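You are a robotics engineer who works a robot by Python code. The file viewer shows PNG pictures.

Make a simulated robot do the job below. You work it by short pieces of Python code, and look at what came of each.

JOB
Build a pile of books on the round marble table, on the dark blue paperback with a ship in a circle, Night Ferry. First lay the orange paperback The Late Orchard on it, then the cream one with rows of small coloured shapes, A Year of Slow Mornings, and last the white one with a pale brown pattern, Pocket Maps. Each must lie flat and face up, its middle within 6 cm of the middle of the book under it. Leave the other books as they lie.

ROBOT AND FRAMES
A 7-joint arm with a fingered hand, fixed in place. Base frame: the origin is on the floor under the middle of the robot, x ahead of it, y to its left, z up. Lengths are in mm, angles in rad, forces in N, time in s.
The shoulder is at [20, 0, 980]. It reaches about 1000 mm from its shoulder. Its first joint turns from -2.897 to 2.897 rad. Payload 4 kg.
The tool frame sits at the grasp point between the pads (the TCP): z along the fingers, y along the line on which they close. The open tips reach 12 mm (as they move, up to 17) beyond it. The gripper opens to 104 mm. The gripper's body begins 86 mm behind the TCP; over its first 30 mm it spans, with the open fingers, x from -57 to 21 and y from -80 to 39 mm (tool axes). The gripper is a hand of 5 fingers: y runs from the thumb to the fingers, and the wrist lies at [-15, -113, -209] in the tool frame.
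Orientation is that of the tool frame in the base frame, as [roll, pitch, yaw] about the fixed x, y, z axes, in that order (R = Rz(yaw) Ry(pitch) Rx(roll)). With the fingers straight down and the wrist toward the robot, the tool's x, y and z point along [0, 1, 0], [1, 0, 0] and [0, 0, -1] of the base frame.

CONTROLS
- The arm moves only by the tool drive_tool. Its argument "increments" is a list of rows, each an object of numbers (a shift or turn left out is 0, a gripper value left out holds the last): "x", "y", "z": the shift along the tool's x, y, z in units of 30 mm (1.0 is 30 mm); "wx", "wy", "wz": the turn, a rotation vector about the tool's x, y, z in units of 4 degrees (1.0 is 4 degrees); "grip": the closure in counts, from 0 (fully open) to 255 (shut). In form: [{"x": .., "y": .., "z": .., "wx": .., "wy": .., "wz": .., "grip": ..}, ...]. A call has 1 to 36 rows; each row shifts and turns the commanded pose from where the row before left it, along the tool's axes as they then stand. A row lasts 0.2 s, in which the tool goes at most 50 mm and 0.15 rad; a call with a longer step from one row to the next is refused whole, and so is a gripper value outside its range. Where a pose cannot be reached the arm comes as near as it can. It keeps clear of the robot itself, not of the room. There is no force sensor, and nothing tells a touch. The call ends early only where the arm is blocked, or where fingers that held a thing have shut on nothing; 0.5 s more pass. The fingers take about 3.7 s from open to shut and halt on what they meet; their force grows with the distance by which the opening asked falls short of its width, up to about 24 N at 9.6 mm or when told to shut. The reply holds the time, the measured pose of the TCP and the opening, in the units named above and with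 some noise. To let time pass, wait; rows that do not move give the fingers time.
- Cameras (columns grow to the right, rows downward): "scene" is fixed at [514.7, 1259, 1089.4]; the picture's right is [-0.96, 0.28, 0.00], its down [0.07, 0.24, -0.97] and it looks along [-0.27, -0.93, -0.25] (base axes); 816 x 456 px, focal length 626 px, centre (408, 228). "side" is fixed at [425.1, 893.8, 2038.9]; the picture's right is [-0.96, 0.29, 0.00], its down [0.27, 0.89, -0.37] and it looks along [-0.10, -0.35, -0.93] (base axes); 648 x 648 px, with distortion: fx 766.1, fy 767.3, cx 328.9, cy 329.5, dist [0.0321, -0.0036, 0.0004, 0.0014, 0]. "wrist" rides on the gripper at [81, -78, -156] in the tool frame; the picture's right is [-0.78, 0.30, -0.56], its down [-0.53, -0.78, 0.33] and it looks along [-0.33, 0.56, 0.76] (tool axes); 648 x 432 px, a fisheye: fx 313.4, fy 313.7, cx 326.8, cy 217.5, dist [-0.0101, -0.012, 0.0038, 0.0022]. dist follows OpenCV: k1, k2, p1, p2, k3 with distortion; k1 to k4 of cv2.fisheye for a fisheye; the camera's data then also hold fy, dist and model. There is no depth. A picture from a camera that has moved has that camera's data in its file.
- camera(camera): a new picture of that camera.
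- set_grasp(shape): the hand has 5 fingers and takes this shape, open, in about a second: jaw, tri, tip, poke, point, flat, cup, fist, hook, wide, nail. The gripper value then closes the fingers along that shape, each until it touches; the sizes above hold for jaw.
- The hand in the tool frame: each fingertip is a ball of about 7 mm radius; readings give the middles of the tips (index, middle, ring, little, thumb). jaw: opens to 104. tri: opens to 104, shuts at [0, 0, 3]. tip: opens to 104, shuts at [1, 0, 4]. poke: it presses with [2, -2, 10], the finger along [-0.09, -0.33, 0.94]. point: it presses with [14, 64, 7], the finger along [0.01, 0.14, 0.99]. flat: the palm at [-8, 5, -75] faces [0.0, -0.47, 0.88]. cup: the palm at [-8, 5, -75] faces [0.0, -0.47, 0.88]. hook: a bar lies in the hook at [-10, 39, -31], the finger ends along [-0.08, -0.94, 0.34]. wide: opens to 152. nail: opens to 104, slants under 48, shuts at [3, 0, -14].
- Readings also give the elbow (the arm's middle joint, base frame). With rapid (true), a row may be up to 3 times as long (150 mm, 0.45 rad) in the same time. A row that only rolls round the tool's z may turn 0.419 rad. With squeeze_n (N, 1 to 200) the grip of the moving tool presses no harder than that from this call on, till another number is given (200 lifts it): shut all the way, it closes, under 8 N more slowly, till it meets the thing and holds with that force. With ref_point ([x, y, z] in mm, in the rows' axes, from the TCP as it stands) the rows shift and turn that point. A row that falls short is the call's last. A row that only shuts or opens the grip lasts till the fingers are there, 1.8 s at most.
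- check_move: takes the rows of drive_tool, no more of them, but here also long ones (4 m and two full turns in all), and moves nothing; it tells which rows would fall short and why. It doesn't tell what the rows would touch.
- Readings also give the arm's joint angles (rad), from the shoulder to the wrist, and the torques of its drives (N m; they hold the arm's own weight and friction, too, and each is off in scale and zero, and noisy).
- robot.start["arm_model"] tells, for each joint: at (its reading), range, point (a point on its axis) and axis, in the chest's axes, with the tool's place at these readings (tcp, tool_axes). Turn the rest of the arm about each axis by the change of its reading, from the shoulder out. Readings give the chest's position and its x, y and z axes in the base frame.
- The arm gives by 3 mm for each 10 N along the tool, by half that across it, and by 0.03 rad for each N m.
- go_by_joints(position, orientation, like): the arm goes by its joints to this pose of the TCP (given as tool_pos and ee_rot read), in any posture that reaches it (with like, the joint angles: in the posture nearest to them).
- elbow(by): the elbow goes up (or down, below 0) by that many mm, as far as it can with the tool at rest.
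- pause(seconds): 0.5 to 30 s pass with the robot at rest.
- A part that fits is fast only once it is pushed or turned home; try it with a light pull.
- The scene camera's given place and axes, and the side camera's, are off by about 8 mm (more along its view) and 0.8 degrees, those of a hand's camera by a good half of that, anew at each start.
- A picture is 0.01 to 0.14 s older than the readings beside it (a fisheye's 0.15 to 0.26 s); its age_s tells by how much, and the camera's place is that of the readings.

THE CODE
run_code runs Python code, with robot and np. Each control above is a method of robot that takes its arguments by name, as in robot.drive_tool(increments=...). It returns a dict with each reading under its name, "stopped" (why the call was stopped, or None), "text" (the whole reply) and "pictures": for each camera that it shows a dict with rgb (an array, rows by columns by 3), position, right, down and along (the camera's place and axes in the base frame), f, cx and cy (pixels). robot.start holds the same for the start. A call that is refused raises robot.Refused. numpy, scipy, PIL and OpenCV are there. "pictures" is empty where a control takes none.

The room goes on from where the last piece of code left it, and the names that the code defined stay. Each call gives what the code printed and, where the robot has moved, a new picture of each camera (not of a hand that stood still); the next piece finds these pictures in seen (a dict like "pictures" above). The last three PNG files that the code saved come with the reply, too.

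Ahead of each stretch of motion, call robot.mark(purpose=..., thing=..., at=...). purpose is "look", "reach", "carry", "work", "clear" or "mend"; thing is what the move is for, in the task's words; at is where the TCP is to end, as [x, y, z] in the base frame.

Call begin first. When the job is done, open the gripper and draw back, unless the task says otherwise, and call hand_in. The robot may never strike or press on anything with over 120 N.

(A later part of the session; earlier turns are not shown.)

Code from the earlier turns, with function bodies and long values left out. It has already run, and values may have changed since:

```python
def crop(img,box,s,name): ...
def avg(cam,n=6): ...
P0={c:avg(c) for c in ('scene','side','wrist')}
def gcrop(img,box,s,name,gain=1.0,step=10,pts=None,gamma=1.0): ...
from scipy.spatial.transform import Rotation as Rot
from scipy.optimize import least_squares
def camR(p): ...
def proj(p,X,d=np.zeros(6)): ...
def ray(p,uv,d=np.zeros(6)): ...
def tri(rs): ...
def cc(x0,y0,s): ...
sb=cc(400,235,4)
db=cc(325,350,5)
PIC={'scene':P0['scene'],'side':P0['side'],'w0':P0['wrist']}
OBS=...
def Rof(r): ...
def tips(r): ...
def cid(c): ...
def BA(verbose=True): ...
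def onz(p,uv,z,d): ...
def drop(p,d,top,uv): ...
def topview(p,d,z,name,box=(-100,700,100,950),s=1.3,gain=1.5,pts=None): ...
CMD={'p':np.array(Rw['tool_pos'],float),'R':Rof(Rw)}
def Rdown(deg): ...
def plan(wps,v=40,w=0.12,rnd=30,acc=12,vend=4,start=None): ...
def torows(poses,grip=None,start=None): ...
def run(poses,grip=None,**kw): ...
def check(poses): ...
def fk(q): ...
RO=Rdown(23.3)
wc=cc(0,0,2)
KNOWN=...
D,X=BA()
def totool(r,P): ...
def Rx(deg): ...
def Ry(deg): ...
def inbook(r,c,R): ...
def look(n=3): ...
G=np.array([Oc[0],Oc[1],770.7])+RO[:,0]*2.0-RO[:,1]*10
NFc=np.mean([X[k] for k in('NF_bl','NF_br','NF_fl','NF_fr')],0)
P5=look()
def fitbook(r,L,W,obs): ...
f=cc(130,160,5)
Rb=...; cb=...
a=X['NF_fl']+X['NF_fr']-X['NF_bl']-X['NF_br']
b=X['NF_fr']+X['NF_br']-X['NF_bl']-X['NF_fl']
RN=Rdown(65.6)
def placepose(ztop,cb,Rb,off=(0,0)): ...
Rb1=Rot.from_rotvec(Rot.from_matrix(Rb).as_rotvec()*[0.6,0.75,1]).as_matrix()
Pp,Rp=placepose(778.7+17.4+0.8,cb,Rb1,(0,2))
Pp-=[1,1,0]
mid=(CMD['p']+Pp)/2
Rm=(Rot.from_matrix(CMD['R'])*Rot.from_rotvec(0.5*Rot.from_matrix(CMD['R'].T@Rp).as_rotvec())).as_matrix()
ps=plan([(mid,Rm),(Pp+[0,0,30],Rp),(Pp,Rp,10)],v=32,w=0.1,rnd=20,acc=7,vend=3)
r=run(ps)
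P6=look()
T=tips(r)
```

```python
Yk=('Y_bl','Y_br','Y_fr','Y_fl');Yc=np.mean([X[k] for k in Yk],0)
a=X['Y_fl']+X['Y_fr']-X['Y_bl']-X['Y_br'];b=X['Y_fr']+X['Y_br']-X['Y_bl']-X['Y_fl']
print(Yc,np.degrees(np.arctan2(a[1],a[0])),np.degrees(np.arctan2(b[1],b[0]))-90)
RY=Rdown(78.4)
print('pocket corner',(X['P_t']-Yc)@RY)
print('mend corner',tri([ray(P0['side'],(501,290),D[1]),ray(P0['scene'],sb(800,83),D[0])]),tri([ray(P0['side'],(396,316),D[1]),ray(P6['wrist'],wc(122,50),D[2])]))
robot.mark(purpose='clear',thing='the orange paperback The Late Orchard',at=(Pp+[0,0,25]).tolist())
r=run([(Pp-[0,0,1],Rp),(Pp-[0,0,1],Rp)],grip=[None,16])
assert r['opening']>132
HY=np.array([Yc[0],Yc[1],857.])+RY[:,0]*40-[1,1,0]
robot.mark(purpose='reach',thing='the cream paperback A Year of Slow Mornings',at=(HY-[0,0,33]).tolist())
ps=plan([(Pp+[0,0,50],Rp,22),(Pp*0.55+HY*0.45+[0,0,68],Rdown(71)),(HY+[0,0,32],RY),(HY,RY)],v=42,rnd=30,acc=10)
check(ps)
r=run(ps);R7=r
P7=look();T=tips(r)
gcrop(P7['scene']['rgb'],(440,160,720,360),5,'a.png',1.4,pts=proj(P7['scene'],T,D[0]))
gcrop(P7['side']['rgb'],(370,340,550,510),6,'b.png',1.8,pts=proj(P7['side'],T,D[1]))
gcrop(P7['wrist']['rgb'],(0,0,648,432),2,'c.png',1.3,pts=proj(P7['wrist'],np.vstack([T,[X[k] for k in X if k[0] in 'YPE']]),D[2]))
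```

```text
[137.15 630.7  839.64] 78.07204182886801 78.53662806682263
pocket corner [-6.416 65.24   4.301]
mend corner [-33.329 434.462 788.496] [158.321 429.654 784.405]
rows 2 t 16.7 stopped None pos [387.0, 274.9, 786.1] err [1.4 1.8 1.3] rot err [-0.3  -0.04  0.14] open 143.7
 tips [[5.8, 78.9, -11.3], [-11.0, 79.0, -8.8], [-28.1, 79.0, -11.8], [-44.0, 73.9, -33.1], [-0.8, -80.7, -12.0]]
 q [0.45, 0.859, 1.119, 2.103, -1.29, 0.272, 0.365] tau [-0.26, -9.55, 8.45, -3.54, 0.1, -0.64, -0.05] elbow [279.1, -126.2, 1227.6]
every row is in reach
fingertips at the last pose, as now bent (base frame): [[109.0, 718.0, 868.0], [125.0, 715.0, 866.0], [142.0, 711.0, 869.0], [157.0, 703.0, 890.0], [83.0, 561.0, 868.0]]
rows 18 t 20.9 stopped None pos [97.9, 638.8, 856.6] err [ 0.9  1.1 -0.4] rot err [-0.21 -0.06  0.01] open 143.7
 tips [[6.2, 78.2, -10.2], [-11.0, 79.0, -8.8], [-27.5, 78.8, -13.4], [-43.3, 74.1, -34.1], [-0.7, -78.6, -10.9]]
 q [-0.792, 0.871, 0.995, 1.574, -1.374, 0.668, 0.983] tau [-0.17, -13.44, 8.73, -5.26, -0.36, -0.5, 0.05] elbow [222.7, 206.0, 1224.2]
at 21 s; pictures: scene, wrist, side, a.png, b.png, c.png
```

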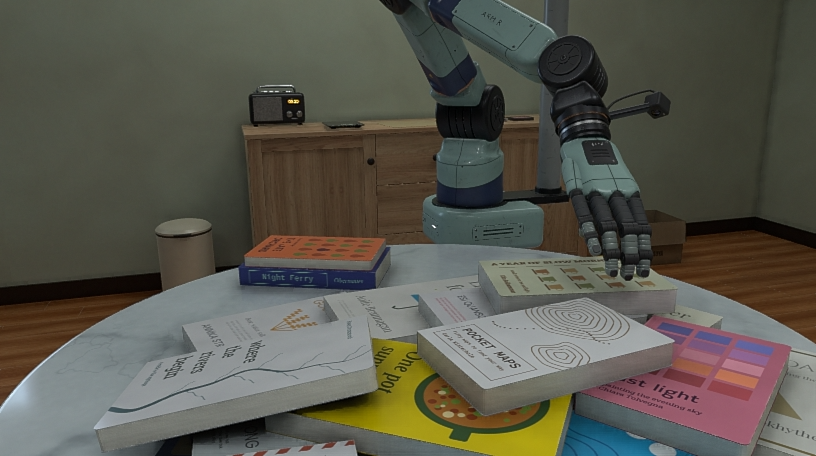

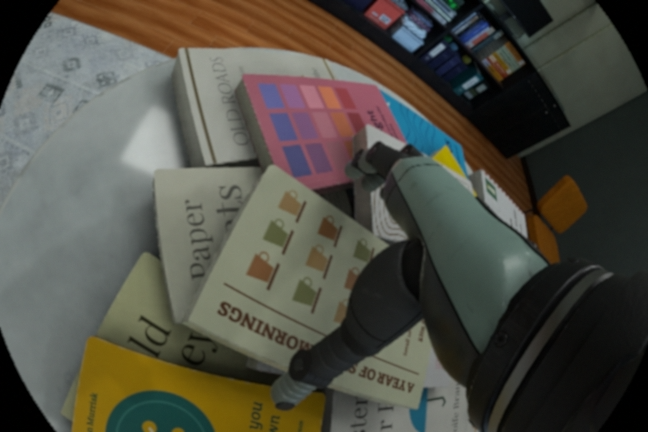

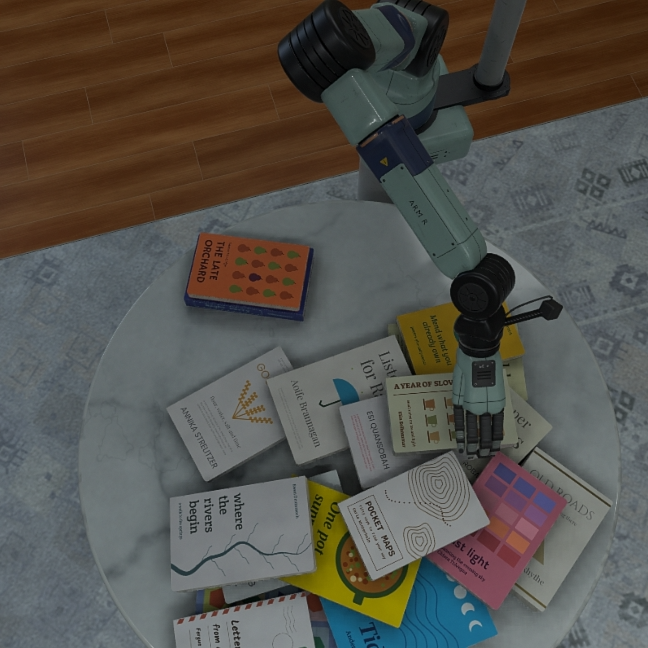

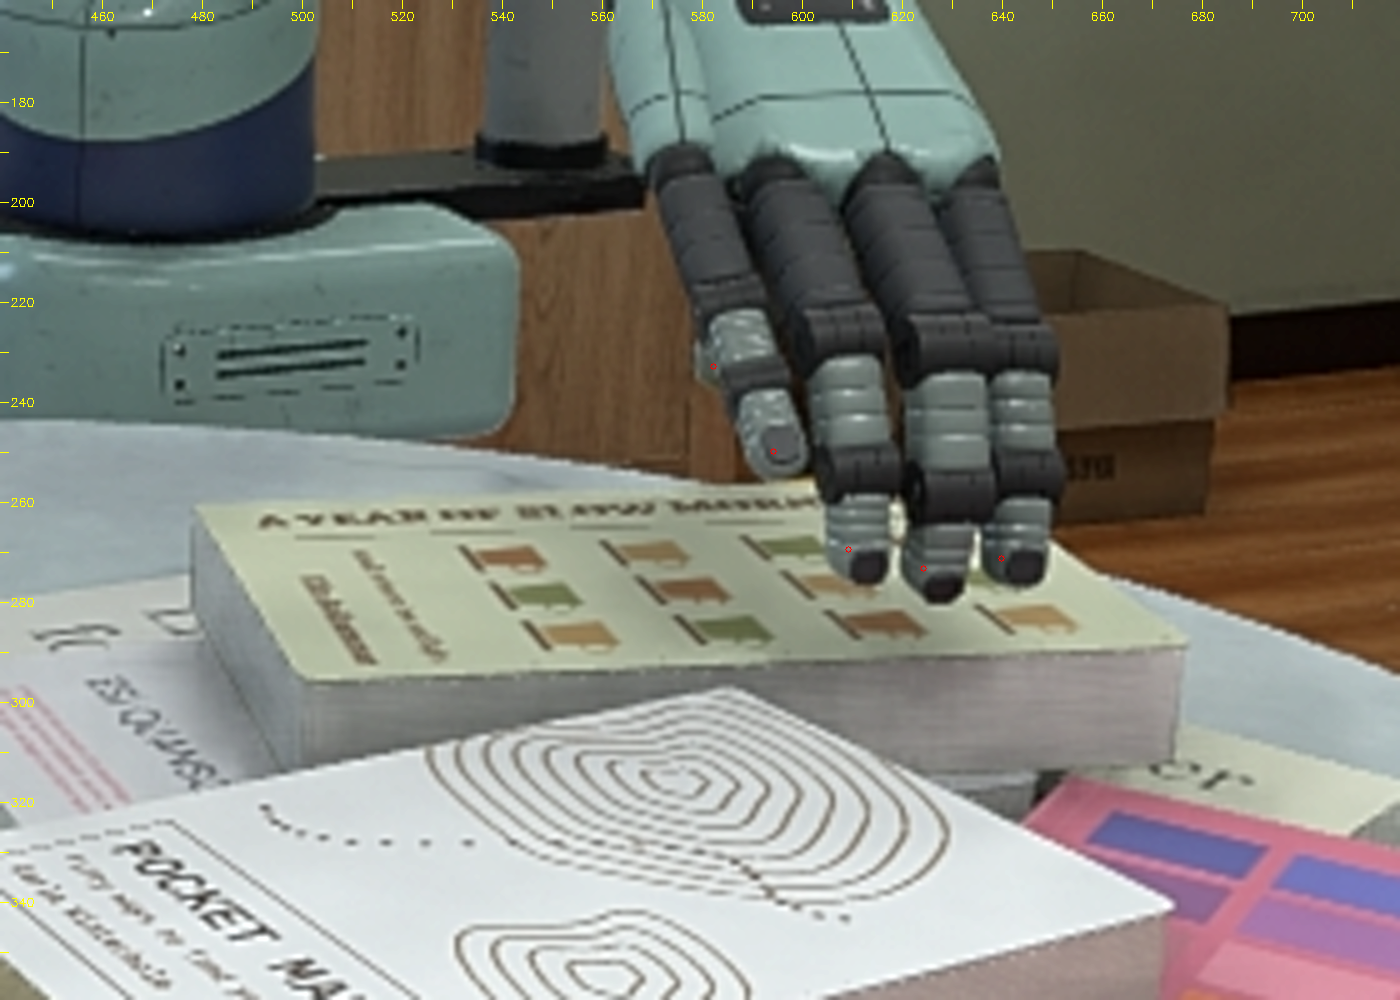

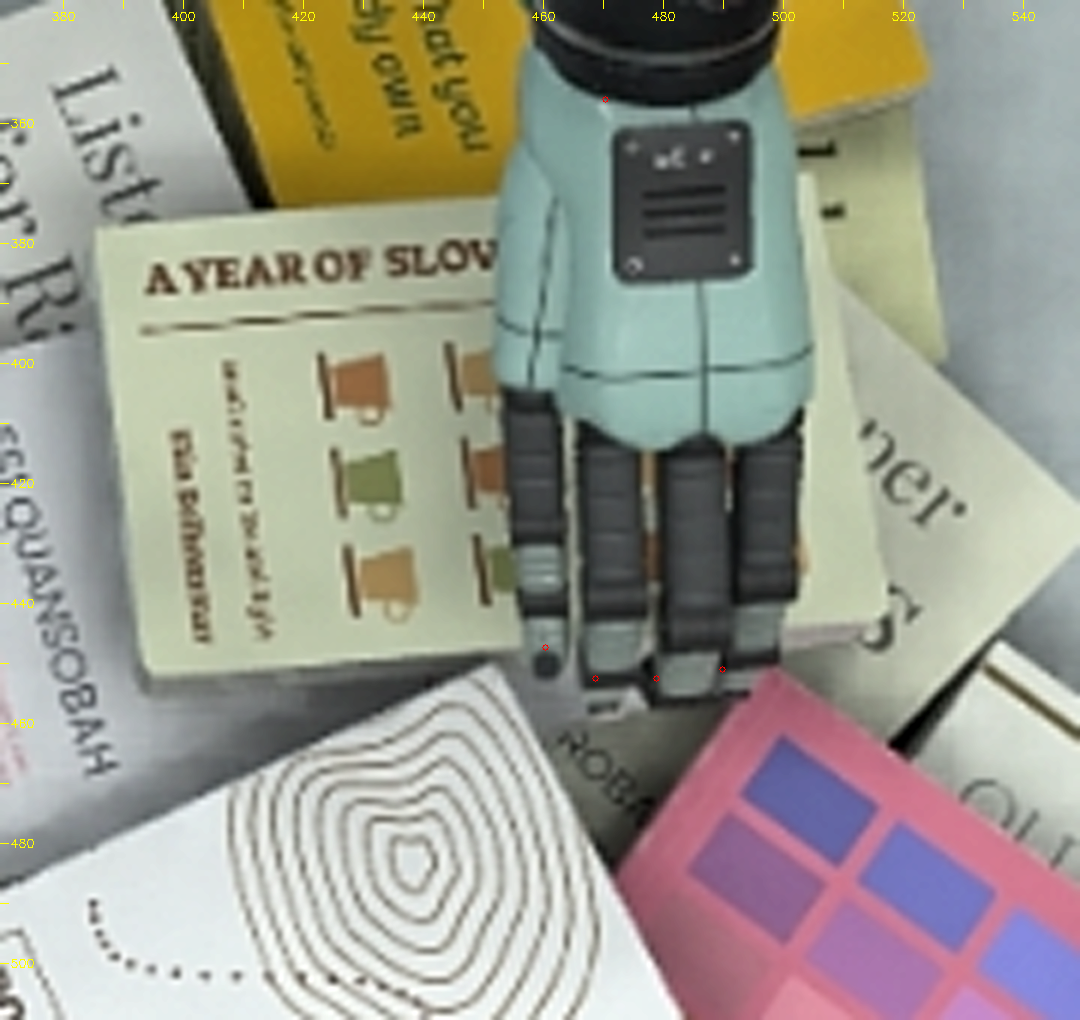

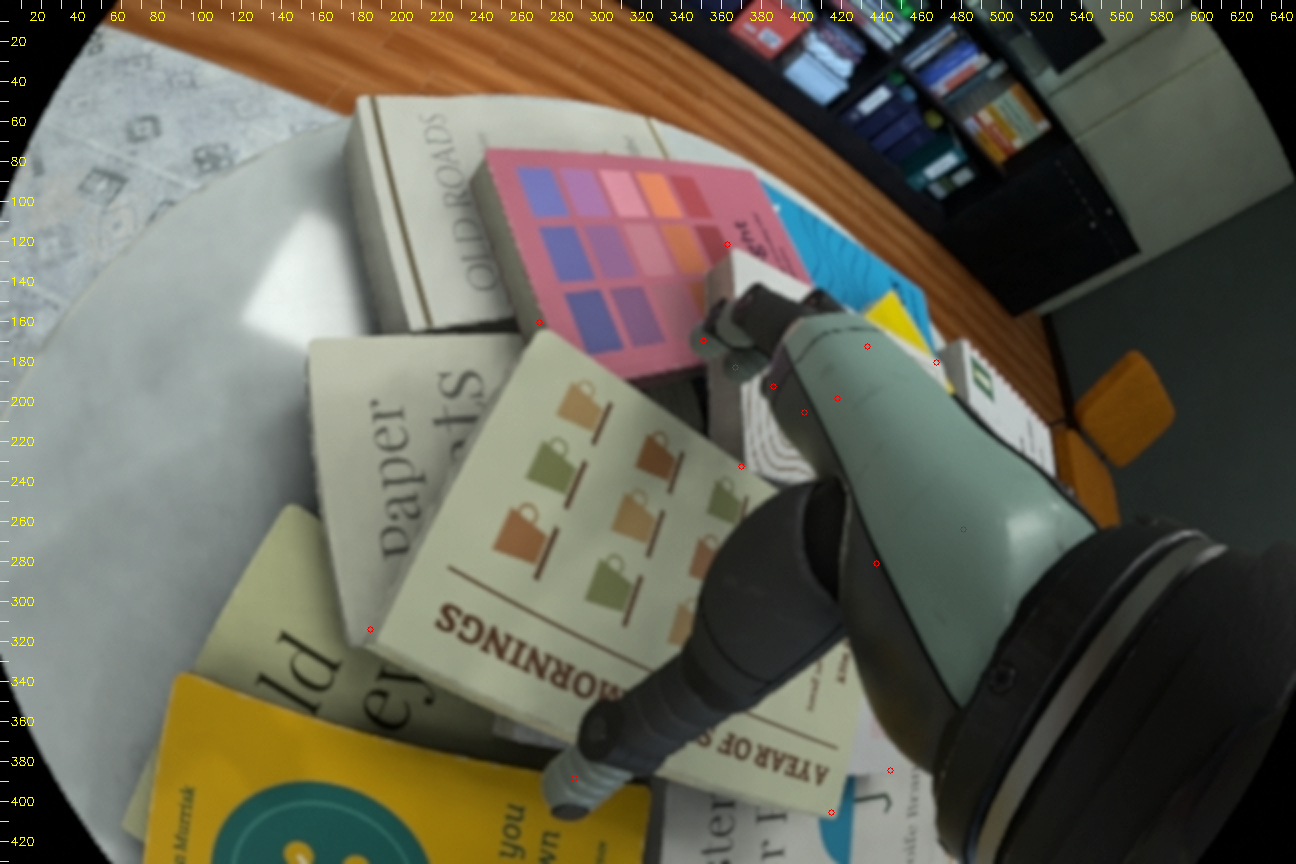

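```python
PIC['w7']=P7['wrist']
for k,uv in {'Y_fr':(543,326),'Y_br':(378,640),'Y_bl':(838,818),'P_r':(735,246)}.items(): OBS[k]['w7']=wc(*uv)
OBS['Y_c1']={'scene':sb(905,134),'side':db(845,243),'w7':wc(521,538)}
OBS['Y_c2']={'scene':sb(945,163),'side':db(859,322),'w7':wc(552,467)}
OBS['Y_c3']={'scene':sb(985,194),'side':db(872,405),'w7':wc(580,407)}
OBS['Y_c4']={'scene':sb(792,139),'side':db(738,251),'w7':wc(609,586)}
OBS['pink']={'scene':sb(1017,317),'side':db(863,502),'w7':wc(556,382)}
OBS['pink2']={'scene':(791.0,346.0),'side':(567.5,500.5),'w7':wc(487,150)}
del OBS['pink']['w7']
g1=cc(440,160,5);g2=cc(370,340,6);T7=tips(R7)
KNOWN+=[('scene',T7[0],g1(1016,552),1.0),('scene',T7[1],g1(935,570),1.0),('scene',T7[2],g1(859,553),1.0),('scene',T7[3],g1(776,448),1.0),('side',T7[3],g2(545,655),1.0)]
D,X=BA()
Yc=np.mean([X[k] for k in Yk],0)
a=X['Y_fl']+X['Y_fr']-X['Y_bl']-X['Y_br'];b=X['Y_fr']+X['Y_br']-X['Y_bl']-X['Y_fl']
print(Yc,np.degrees(np.arctan2(a[1],a[0])),np.degrees(np.arctan2(b[1],b[0]))-90)
for k in Yk+('P_t','P_r','P_l','pink','ESI'): print(k,((X[k]-Yc)@RY).round(1))
print(inbook(R7,Yc,RY))
print('ESI back right',onz(P7['wrist'],wc(493,728),810,D[2]))
```

```text
cost 39.69528876618552
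[[-1.02   7.093 10.08  -0.003 -0.012  0.006]
 [ 0.089  2.789 -1.012  0.     0.002 -0.007]
 [ 2.035  3.334 -8.922 -0.002  0.005  0.004]]
NF_bl [460.8 167.9 779. ] [0.8 1.2 1.3] [0.5, 0.4, 0.2]
NF_br [264.5 257.2 778.9] [0.8 1.4 1.3] [0.2, 0.2]
NF_fl [515.7 289.1 778.5] [0.8 1.  1.2] [0.3, 0.1, 0.4]
NF_fr [318.8 378.5 778.9] [0.7 0.9 1.1] [0.2, 0.3, 0.7]
NF_flb [516.4 290.3 750.1] [0.9 1.6 1.5] [0.4, 0.4]
NF_frb [319.  380.4 751.9] [0.8 1.4 1.4] [0.1, 0.1]
O_A [501.4 417.7 784.8] [0.7 0.9 0.9] [0.3, 0.2, 0.8, 0.7]
O_B [613.9 467.2 784.2] [0.8 1.  1. ] [0.3, 0.2, 0.8]
O_p [526.4 552.6 784.5] [0.7 0.7 0.8] [0.1, 0.2, 0.6, 0.3]
O_g1 [512.9 514.3 784.6] [0.7 0.7 0.9] [0.2, 0.5, 0.4, 0.6]
O_g2 [475.9 531.4 784.8] [0.6 0.7 0.9] [0.2, 0.3, 0.6, 0.3]
O_g3 [563.2 535.8 784.5] [0.7 0.7 0.8] [0.1, 0.4, 0.5, 0.4]
O_g4 [488.8 569.8 785.1] [0.6 0.6 0.8] [0.1, 0.6, 0.3, 0.3]
Aoife [411.6 480.8 787.8] [0.6 0.9 0.9] [0.1, 0.1, 0.1]
riv1 [393.2 666.1 832.8] [0.6 0.7 0.7] [0.3, 0.5, 0.7]
riv2 [609.4 633.  796.2] [0.8 0.8 0.8] [0.4, 0.3, 0.6, 1.2]
GO [373.2 419.1 765.5] [0.8 0.9 2.5] [0.1, 0.2]
Y_bl [223.8 549.4 839.9] [0.7 0.8 0.8] [0.4, 0.6, 1.4]
Y_br [ 29.1 589.  840.2] [0.6 0.7 0.9] [1.1, 0.4, 1.2]
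Y_fr [ 54.5 710.  840.3] [0.7 0.8 0.7] [0.2, 0.3, 0.2]
Y_fl [248.5 671.6 839.2] [0.7 1.  0.9] [0.0, 0.0]
P_l [356.  721.5 833.8] [0.7 1.  0.9] [0.2, 0.4]
P_t [158.2 692.8 835.6] [0.8 1.  0.9] [0.1, 0.1]
P_r [141.1 815.9 836.5] [0.8 0.9 0.8] [0.3, 0.5, 0.8]
P_f [339.2 845.2 836. ] [0.8 1.  1. ] [0.0, 0.1]
P_c1 [195.8 736.8 836.1] [0.8 1.  0.9] [0.1, 0.1]
P_c2 [253.3 810.4 835.9] [0.8 1.  0.9] [0.1, 0.2]
ESI [308.  568.6 811.1] [0.7 1.1 0.9] [0.1, 0.1]
O_C [422.  604.8 780.9] [0.7 0.7 2.7] [0.2, 0.2]
wheat1 [422.6 551.3 771. ] [0.8 1.3 6.8] [0.1, 0.1]
Y_c1 [ 65.6 631.7 839.6] [0.6 0.7 0.8] [0.3, 0.2, 0.3]
Y_c2 [ 70.7 658.4 839.9] [0.6 0.7 0.7] [0.3, 0.3, 0.6]
Y_c3 [ 76.3 684.7 839.8] [0.7 0.8 0.7] [0.3, 0.1, 0.6]
Y_c4 [ 99.7 625.1 839.3] [0.6 0.7 0.7] [0.5, 0.2, 0.8]
pink [ 82.3 709.5 813.3] [0.9 1.  0.9] [0.3, 0.5]
pink2 [  6.  815.3 812.5] [0.9 0.9 0.8] [0.3, 0.5, 1.5]
[138.96 629.98 839.89] 78.34109913709392 78.65666951359736
Y_bl [-99.3 -61.9   0. ]
Y_br [ 99.4 -62.2  -0.3]
Y_fr [98.9 61.3 -0.4]
Y_fl [-99.   62.8   0.6]
P_t [-6.2 65.4  4.3]
P_r [ 35.3 182.5   3.4]
P_l [-194.2  133.3    6.1]
pink [71.5 66.5 26.5]
ESI [-177.9  -26.1   28.8]
[[ 48.2  78.5 -27.2]
 [ 31.   79.4 -25.8]
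 [ 14.5  79.1 -30.4]
 [ -1.3  74.4 -51.1]
 [ 41.3 -78.3 -27.3]]
ESI back right [ 79.211 571.629 810.   ]
at 21 s; pictures: none, as the robot has not moved
```

```python
bias=np.array([0.9,1.2,0])
def yp(u,v,z): return np.array([Yc[0],Yc[1],z])+RY[:,0]*u+RY[:,1]*v-bias
robot.mark(purpose='work',thing='the cream paperback A Year of Slow Mornings',at=yp(35,-33,820).tolist())
ps=plan([(yp(39,-3,838),RY),(yp(38,-4,820),RY),(yp(35,-33,820),RY,7)],v=11,rnd=4,acc=4,vend=3)
r=run(ps);R8=r
print(inbook(r,Yc,RY))
P8=look();T=tips(r)
gcrop(P8['scene']['rgb'],(440,180,720,380),5,'a.png',1.4,pts=proj(P8['scene'],T,D[0]))
gcrop(P8['side']['rgb'],(370,340,550,510),6,'b.png',1.8,pts=proj(P8['side'],T,D[1]))
gcrop(P8['wrist']['rgb'],(0,0,648,432),2,'c.png',1.3,pts=proj(P8['wrist'],np.vstack([T,[X[k] for k in X if k[0] in 'PE']]),D[2]))
```

```text
rows 9 t 23.1 stopped None pos [98.3, 604.6, 820.2] err [1.2 1.1 0.2] rot err [-0.32 -0.06 -0.11] open 142.5
 tips [[6.2, 78.2, -10.2], [-11.0, 79.0, -8.8], [-27.5, 78.8, -13.4], [-43.3, 74.1, -34.1], [-0.7, -78.6, -10.9]]
 q [-0.773, 0.845, 0.932, 1.714, -1.508, 0.576, 1.157] tau [0.29, -12.27, 7.94, -4.11, -0.18, -0.03, 0.0] elbow [224.6, 197.5, 1230.7]
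[[  41.1   45.1    9.1]
 [  23.9   45.9   10.4]
 [   7.4   45.7    5.8]
 [  -8.4   41.   -14.9]
 [  33.9 -111.7    9.2]]
at 23 s; pictures: scene, wrist, side, a.png, b.png, c.png
```

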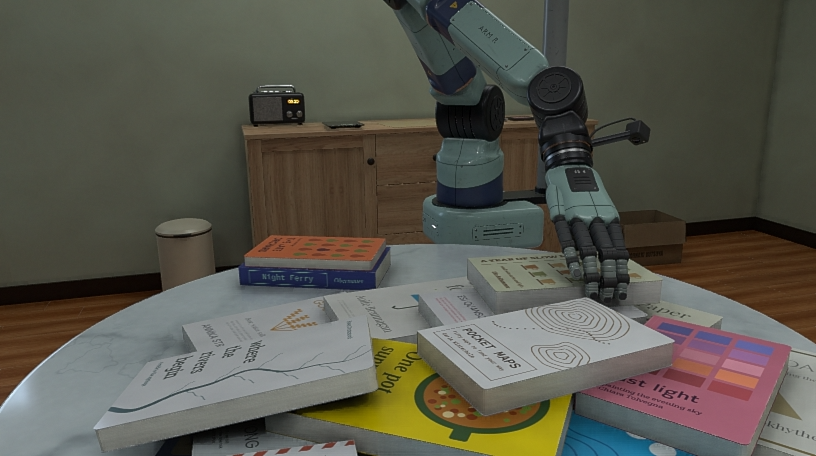

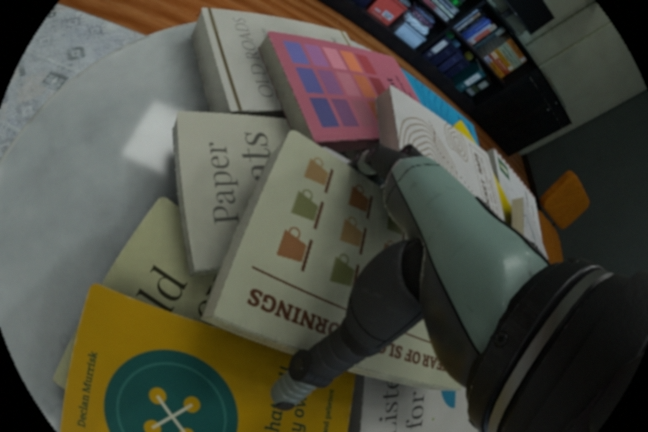

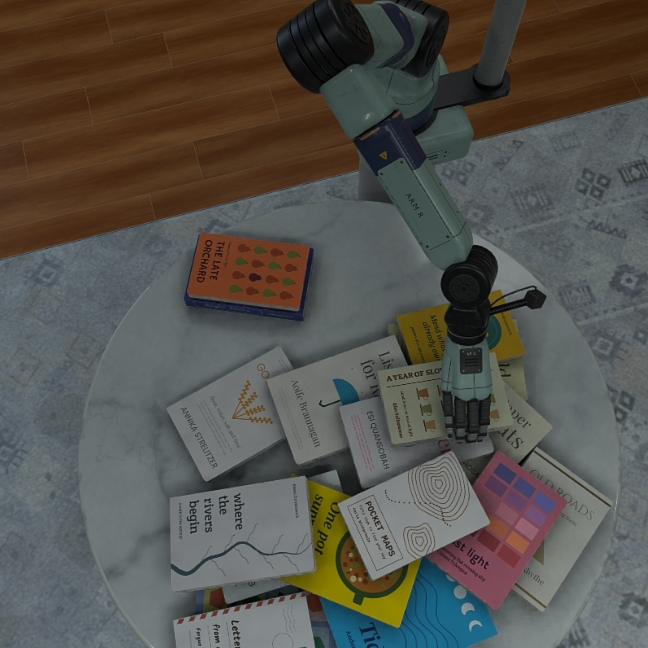

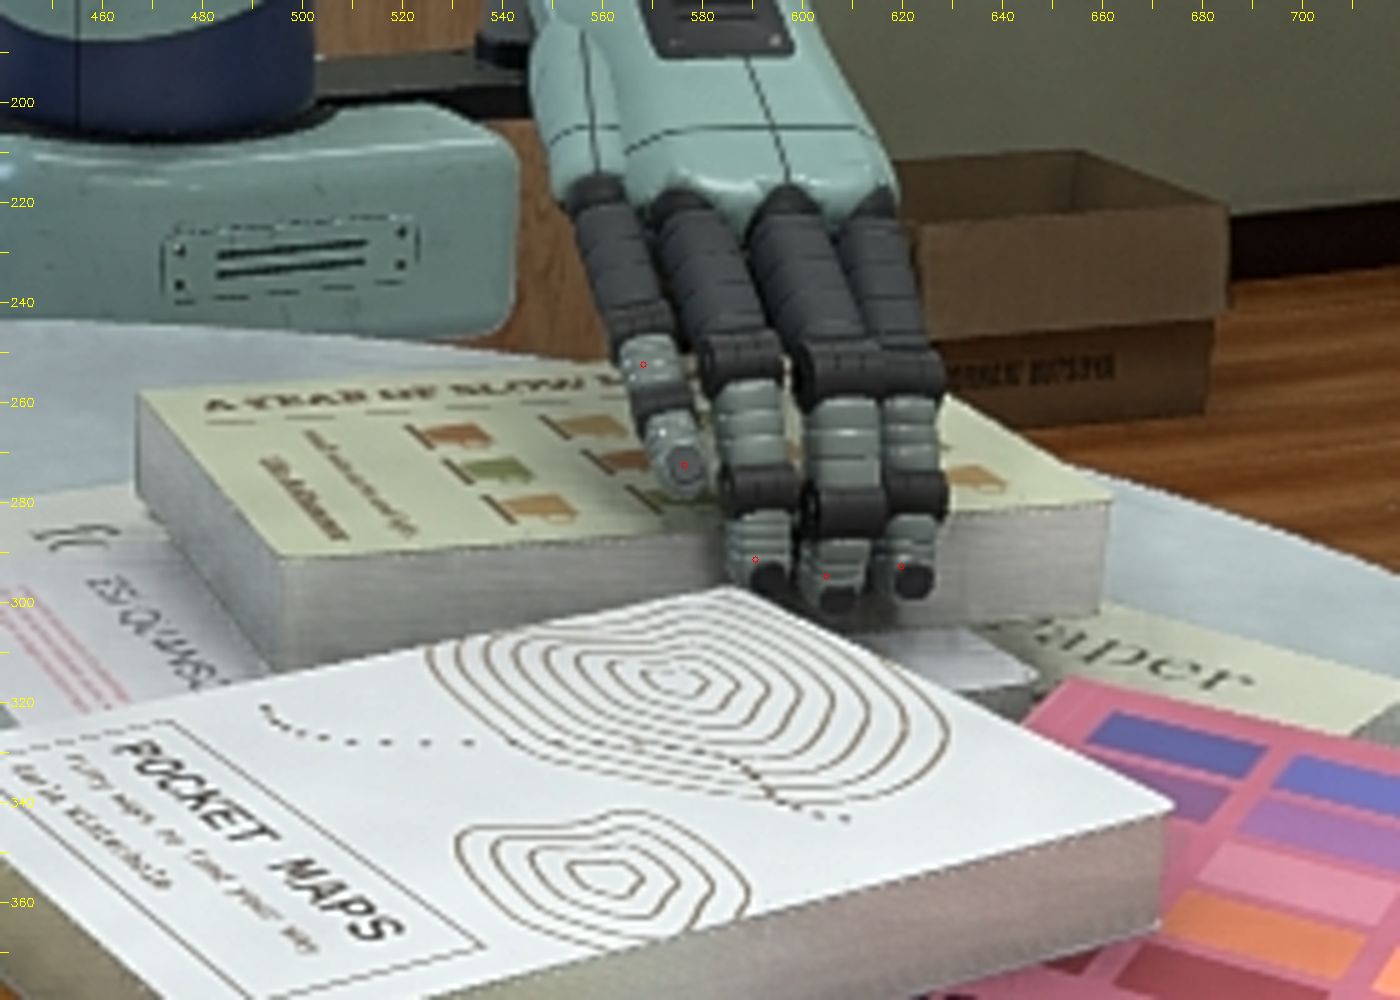

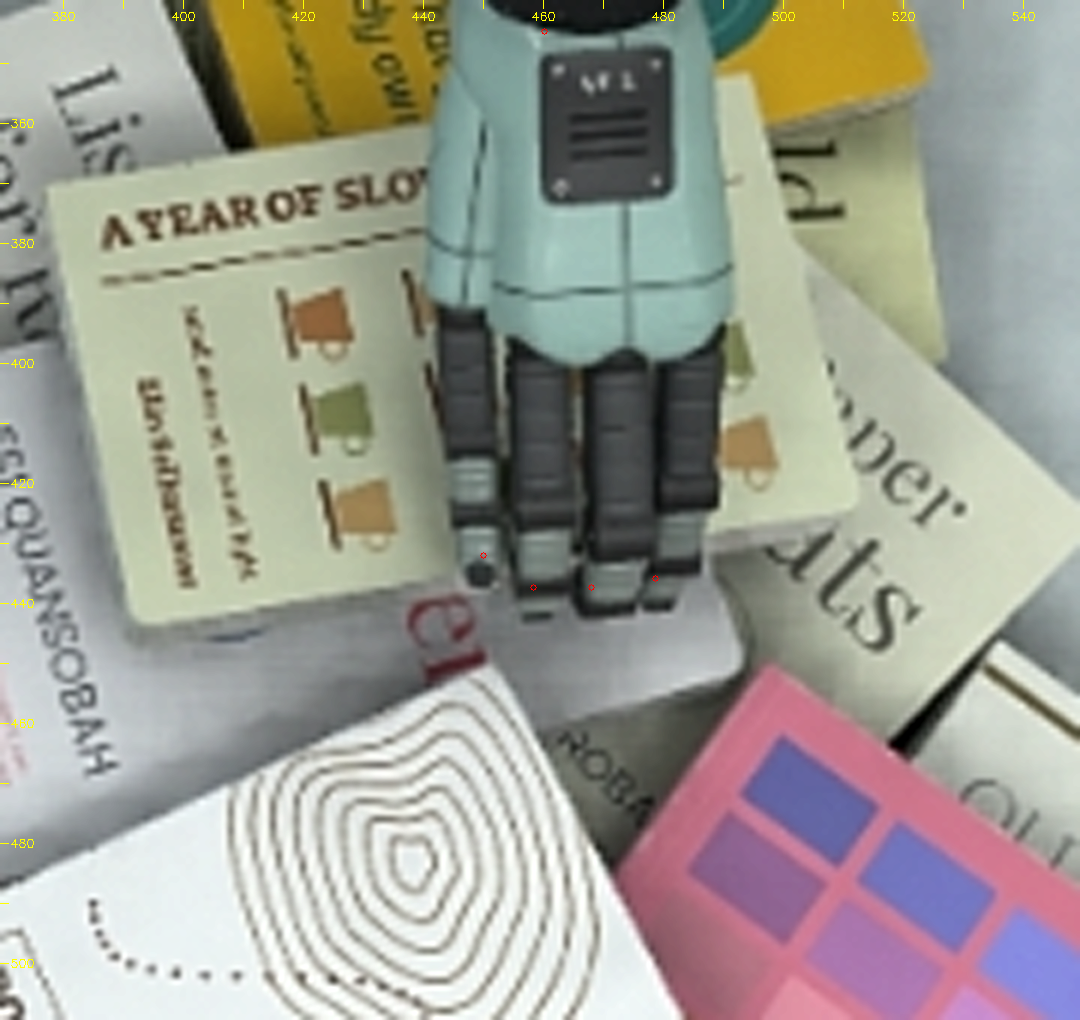

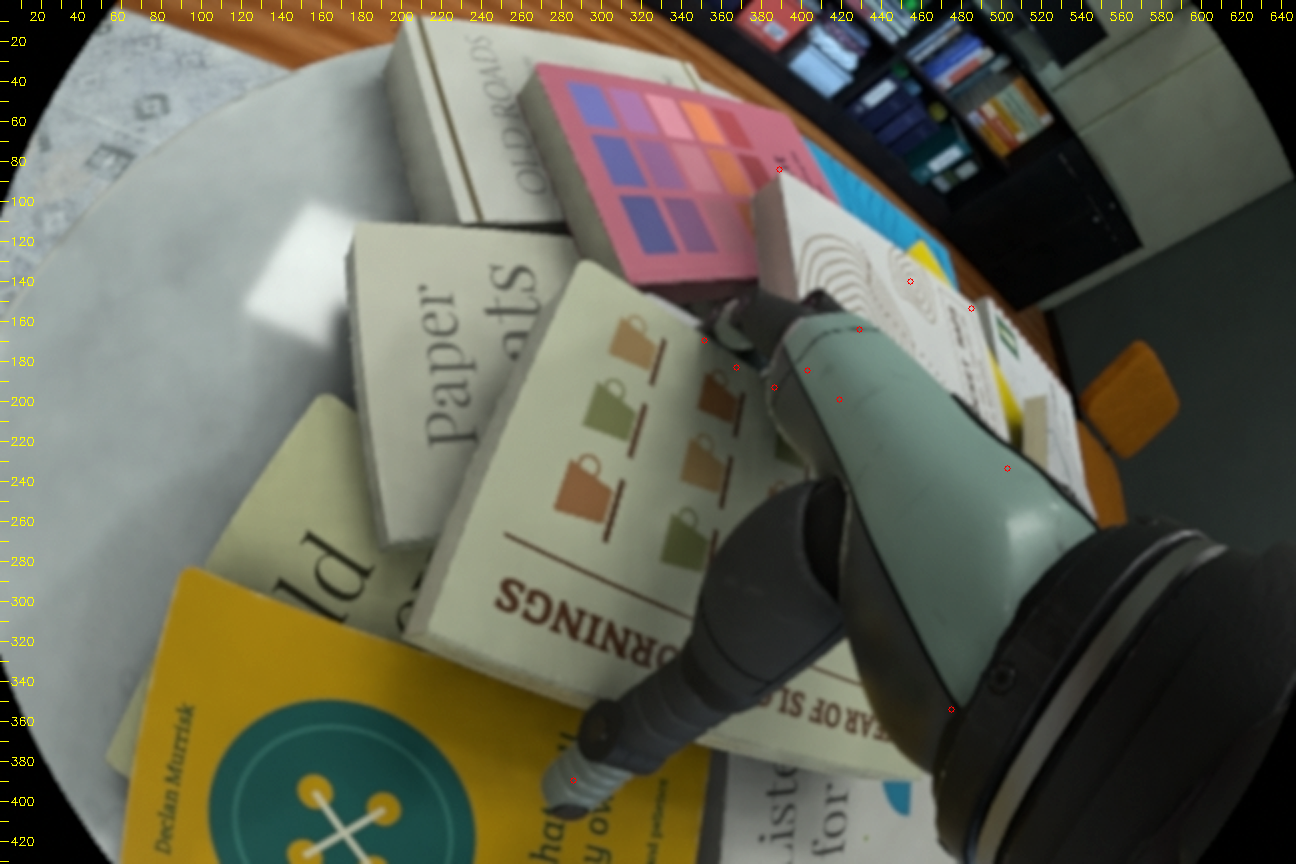

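```python
g1=cc(440,180,5)
Y2={k:tri([ray(P8['scene'],g1(*a),D[0]),ray(P8['side'],g2(*b),D[1])]) for k,a,b in [('bl',(137,391),(47,186)),('fl',(279,557),(134,629)),('fr',(1114,497),(861,506))]}
Y2['br']=onz(P8['side'],g2(750,72),840,D[1])
print(Y2)
Yc2=np.mean(list(Y2.values()),0)
a=Y2['fl']+Y2['fr']-Y2['bl']-Y2['br'];b=Y2['fr']+Y2['br']-Y2['bl']-Y2['fl']
print(Yc2,np.degrees(np.arctan2(a[1],a[0])),np.degrees(np.arctan2(b[1],b[0]))-90)
RY2=Rdown(np.degrees(np.arctan2(b[1],b[0]))-90)
print(inbook(R8,Yc2,RY2),(X['P_t']-Yc2)@RY2,(np.array(R8['tool_pos'])-Yc2)@RY2)
print([(onz(P8['wrist'],wc(*uv),840,D[2])-Yc2)@RY2 for uv in [(585,256),(422,632)]])
```

```text
{'bl': array([232.595, 534.673, 839.459]), 'fl': array([247.656, 658.727, 840.103]), 'fr': array([ 51.435, 680.624, 840.743]), 'br': array([ 35.414, 557.202, 840.   ])}
[141.775 607.806 840.076] 82.84132484609974 83.55701059753613
[[ 42.1  70.3   9.2]
 [ 24.9  69.6  10.6]
 [  8.5  67.9   6. ]
 [ -6.8  61.7 -14.7]
 [ 49.1 -86.5   9.4]] [-6.742 86.265  4.452] [42.841 -8.065 19.876]
[array([98.75 , 63.274,  0.076]), array([101.379, -63.991,   0.076])]
at 23 s; pictures: none, as the robot has not moved
```

```python
RY2=Rdown(83.3)
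def yp2(u,v,z): return np.array([Yc2[0],Yc2[1],z])+RY2[:,0]*u+RY2[:,1]*v-bias
GY=yp2(4.5,-2,827.3)
robot.mark(purpose='reach',thing='the cream paperback A Year of Slow Mornings',at=GY.tolist())
ps=plan([(yp2(36,-4,823),Rdown(80.5)),(yp2(15,-3.5,827),RY2),(GY,RY2)],v=13,w=0.05,rnd=4,acc=5,vend=4)
r=run(ps+[ps[-1]],grip=[None]*len(ps)+[255])
print(inbook(r,Yc2,RY2))
P9=look();T=tips(r)
gcrop(P9['scene']['rgb'],(440,180,720,380),5,'a.png',1.4,pts=proj(P9['scene'],T,D[0]))
gcrop(P9['wrist']['rgb'],(0,0,648,432),2,'c.png',1.3,pts=proj(P9['wrist'],T,D[2]))
```

```text
rows 6 t 26.1 stopped None pos [137.2, 607.0, 826.7] err [ 1.   1.9 -0.6] rot err [-0.26 -0.17  0.04] open 121.8
 tips [[5.7, 68.9, -2.7], [-11.5, 66.5, -0.5], [-26.8, 67.0, -4.7], [-43.5, 57.6, -20.6], [-0.1, -68.4, -3.5]]
 q [-0.661, 0.88, 0.988, 1.674, -1.395, 0.536, 0.876] tau [-0.02, -12.09, 8.12, -3.46, -0.04, -0.34, 0.1] elbow [251.2, 182.4, 1223.9]
[[ 10.1  67.6  10.4]
 [ -7.1  65.2  12.5]
 [-22.4  65.6   8.3]
 [-39.   56.1  -7.6]
 [  4.4 -69.8  10.2]]
at 26 s; pictures: scene, wrist, side, a.png, c.png
```

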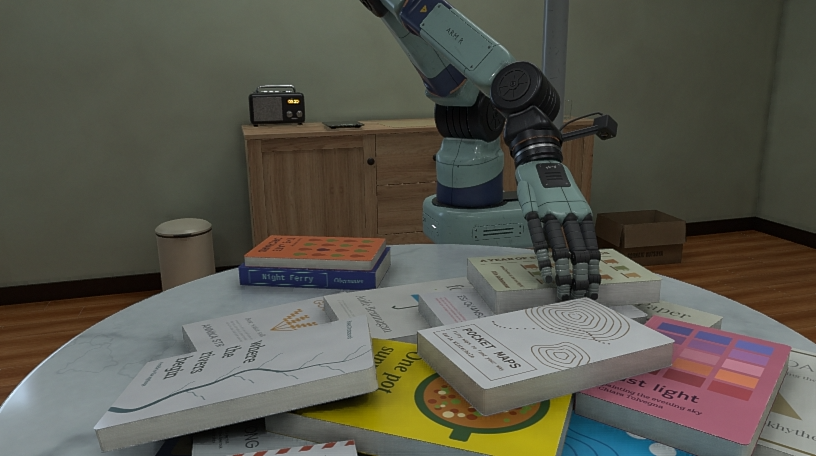

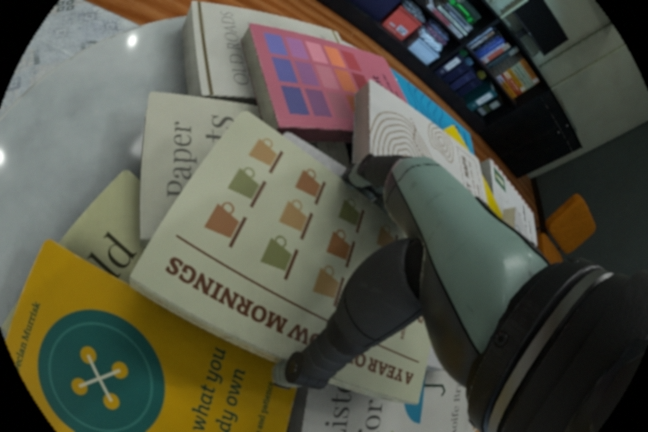

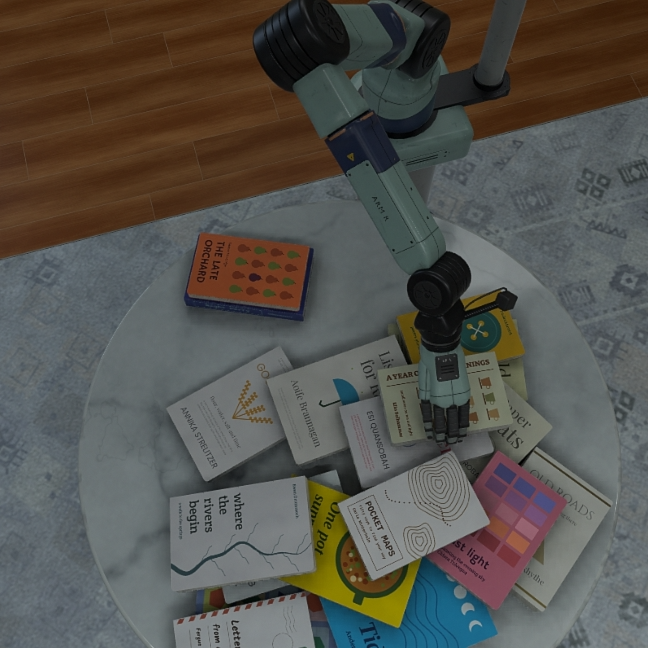

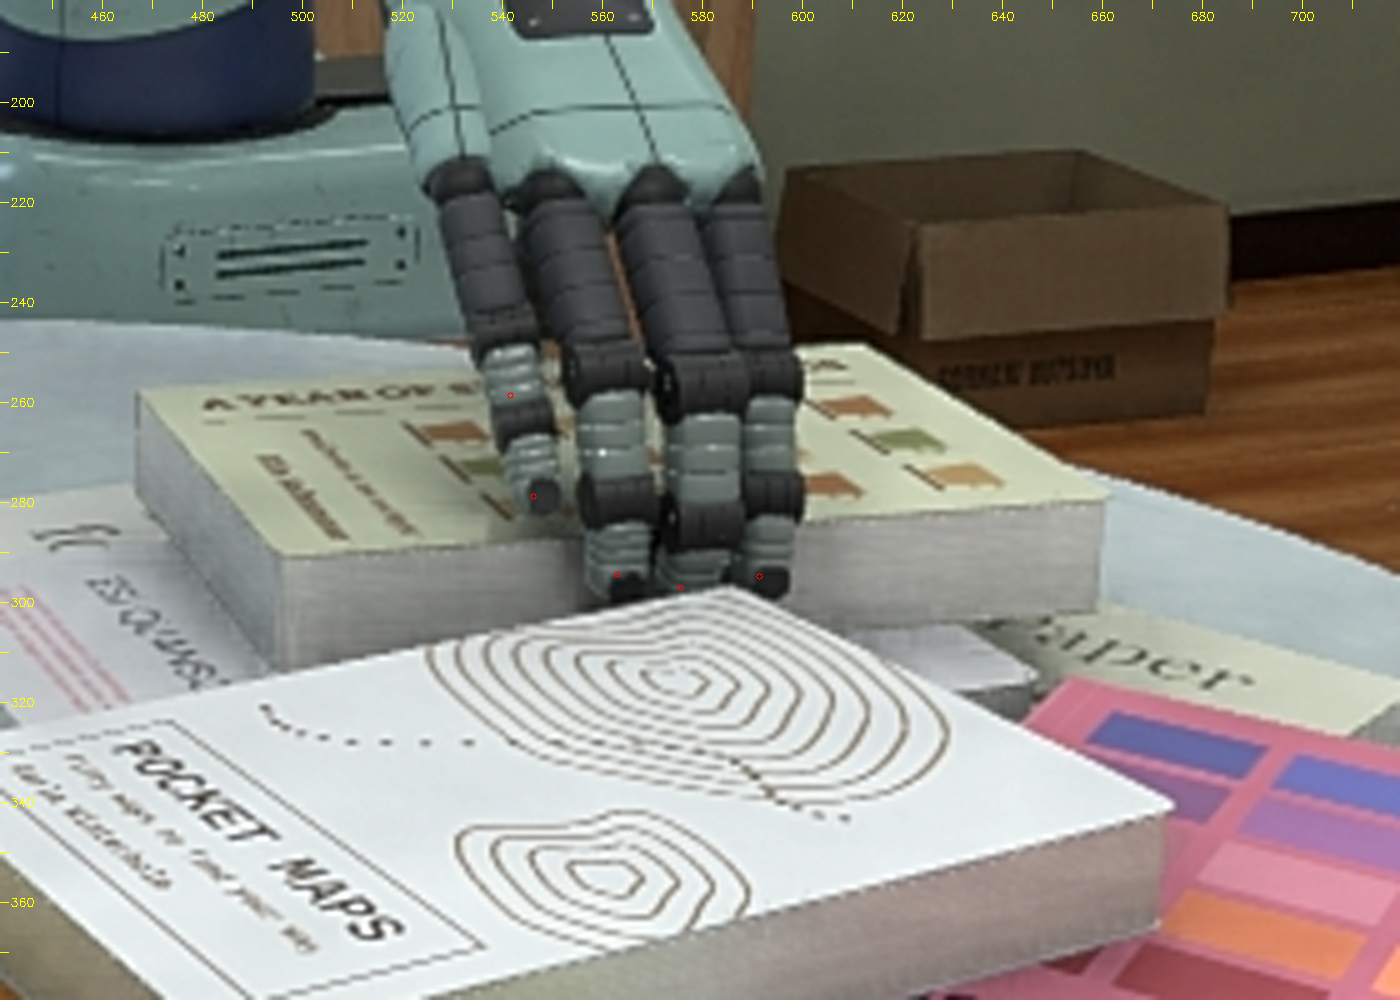

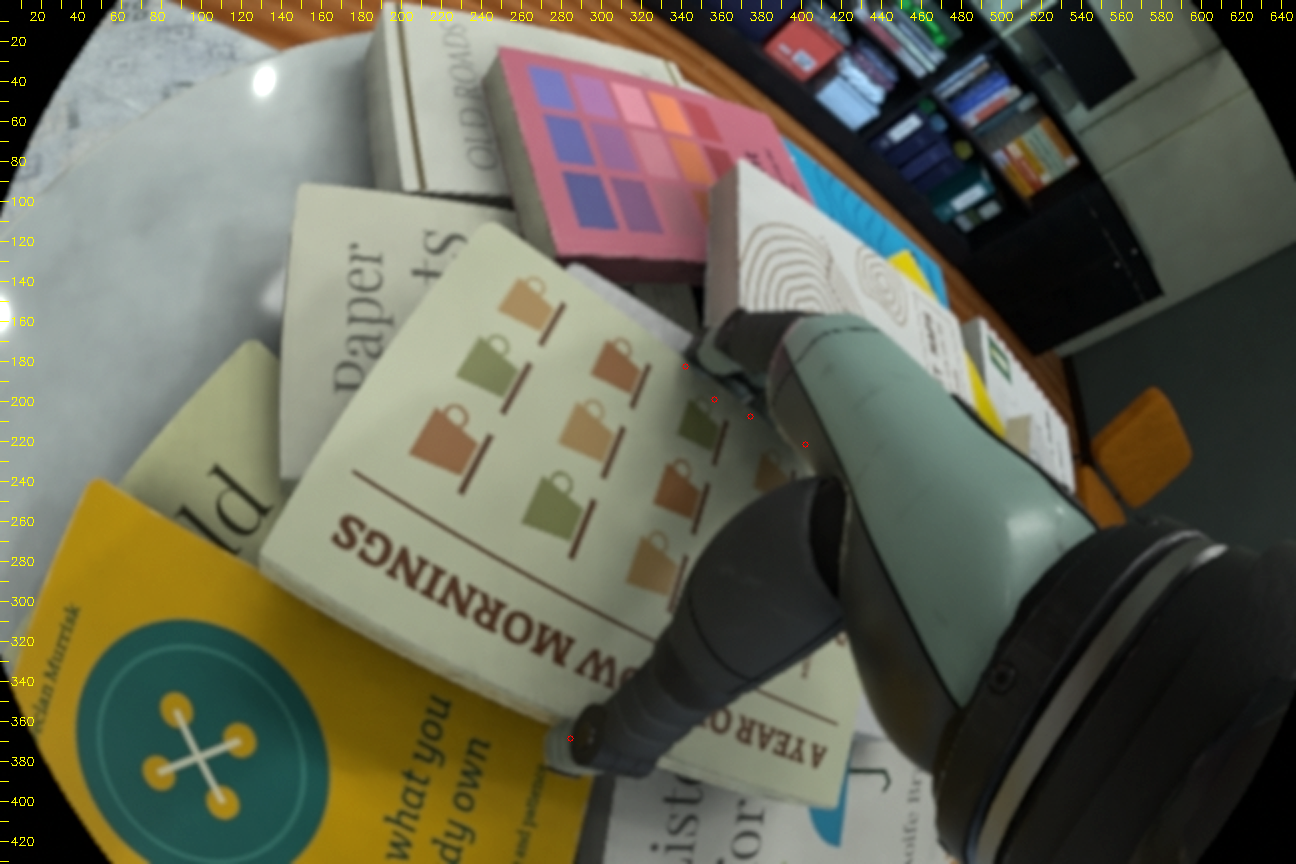

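```python
NFc=np.mean([X[k] for k in('NF_bl','NF_br','NF_fl','NF_fr')],0)
robot.mark(purpose='carry',thing='the cream paperback A Year of Slow Mornings',at=[NFc[0]-4,NFc[1]+2,813])
ps=plan([(GY+[0,-1,12],RY2),(GY+[7,-10,27],RY2)],v=12,rnd=6,acc=5,vend=4)
r=run(ps);R10=r
P10=look();T=tips(r)
gcrop(P10['scene']['rgb'],(420,160,700,360),5,'a.png',1.4,pts=proj(P10['scene'],T,D[0]))
gcrop(P10['scene']['rgb'],(210,200,430,310),6,'b.png',1.4)
gcrop(P10['wrist']['rgb'],(0,0,648,432),2,'c.png',1.3,pts=proj(P10['wrist'],T,D[2]))
```

```text
rows 4 t 27.6 stopped None pos [143.7, 598.1, 853.9] err [ 0.5  3.  -0.4] rot err [-0.03 -0.17  0.15] open 118.6
 tips [[5.7, 68.9, -2.7], [-11.5, 66.5, -0.5], [-26.8, 67.0, -4.7], [-43.5, 57.6, -20.6], [1.1, -67.5, -2.9]]
 q [-0.604, 0.838, 1.042, 1.689, -1.312, 0.564, 0.801] tau [0.06, -13.49, 11.2, -6.73, -0.24, -0.68, -0.01] elbow [252.4, 162.0, 1235.5]
at 28 s; pictures: scene, wrist, side, a.png, b.png, c.png
```

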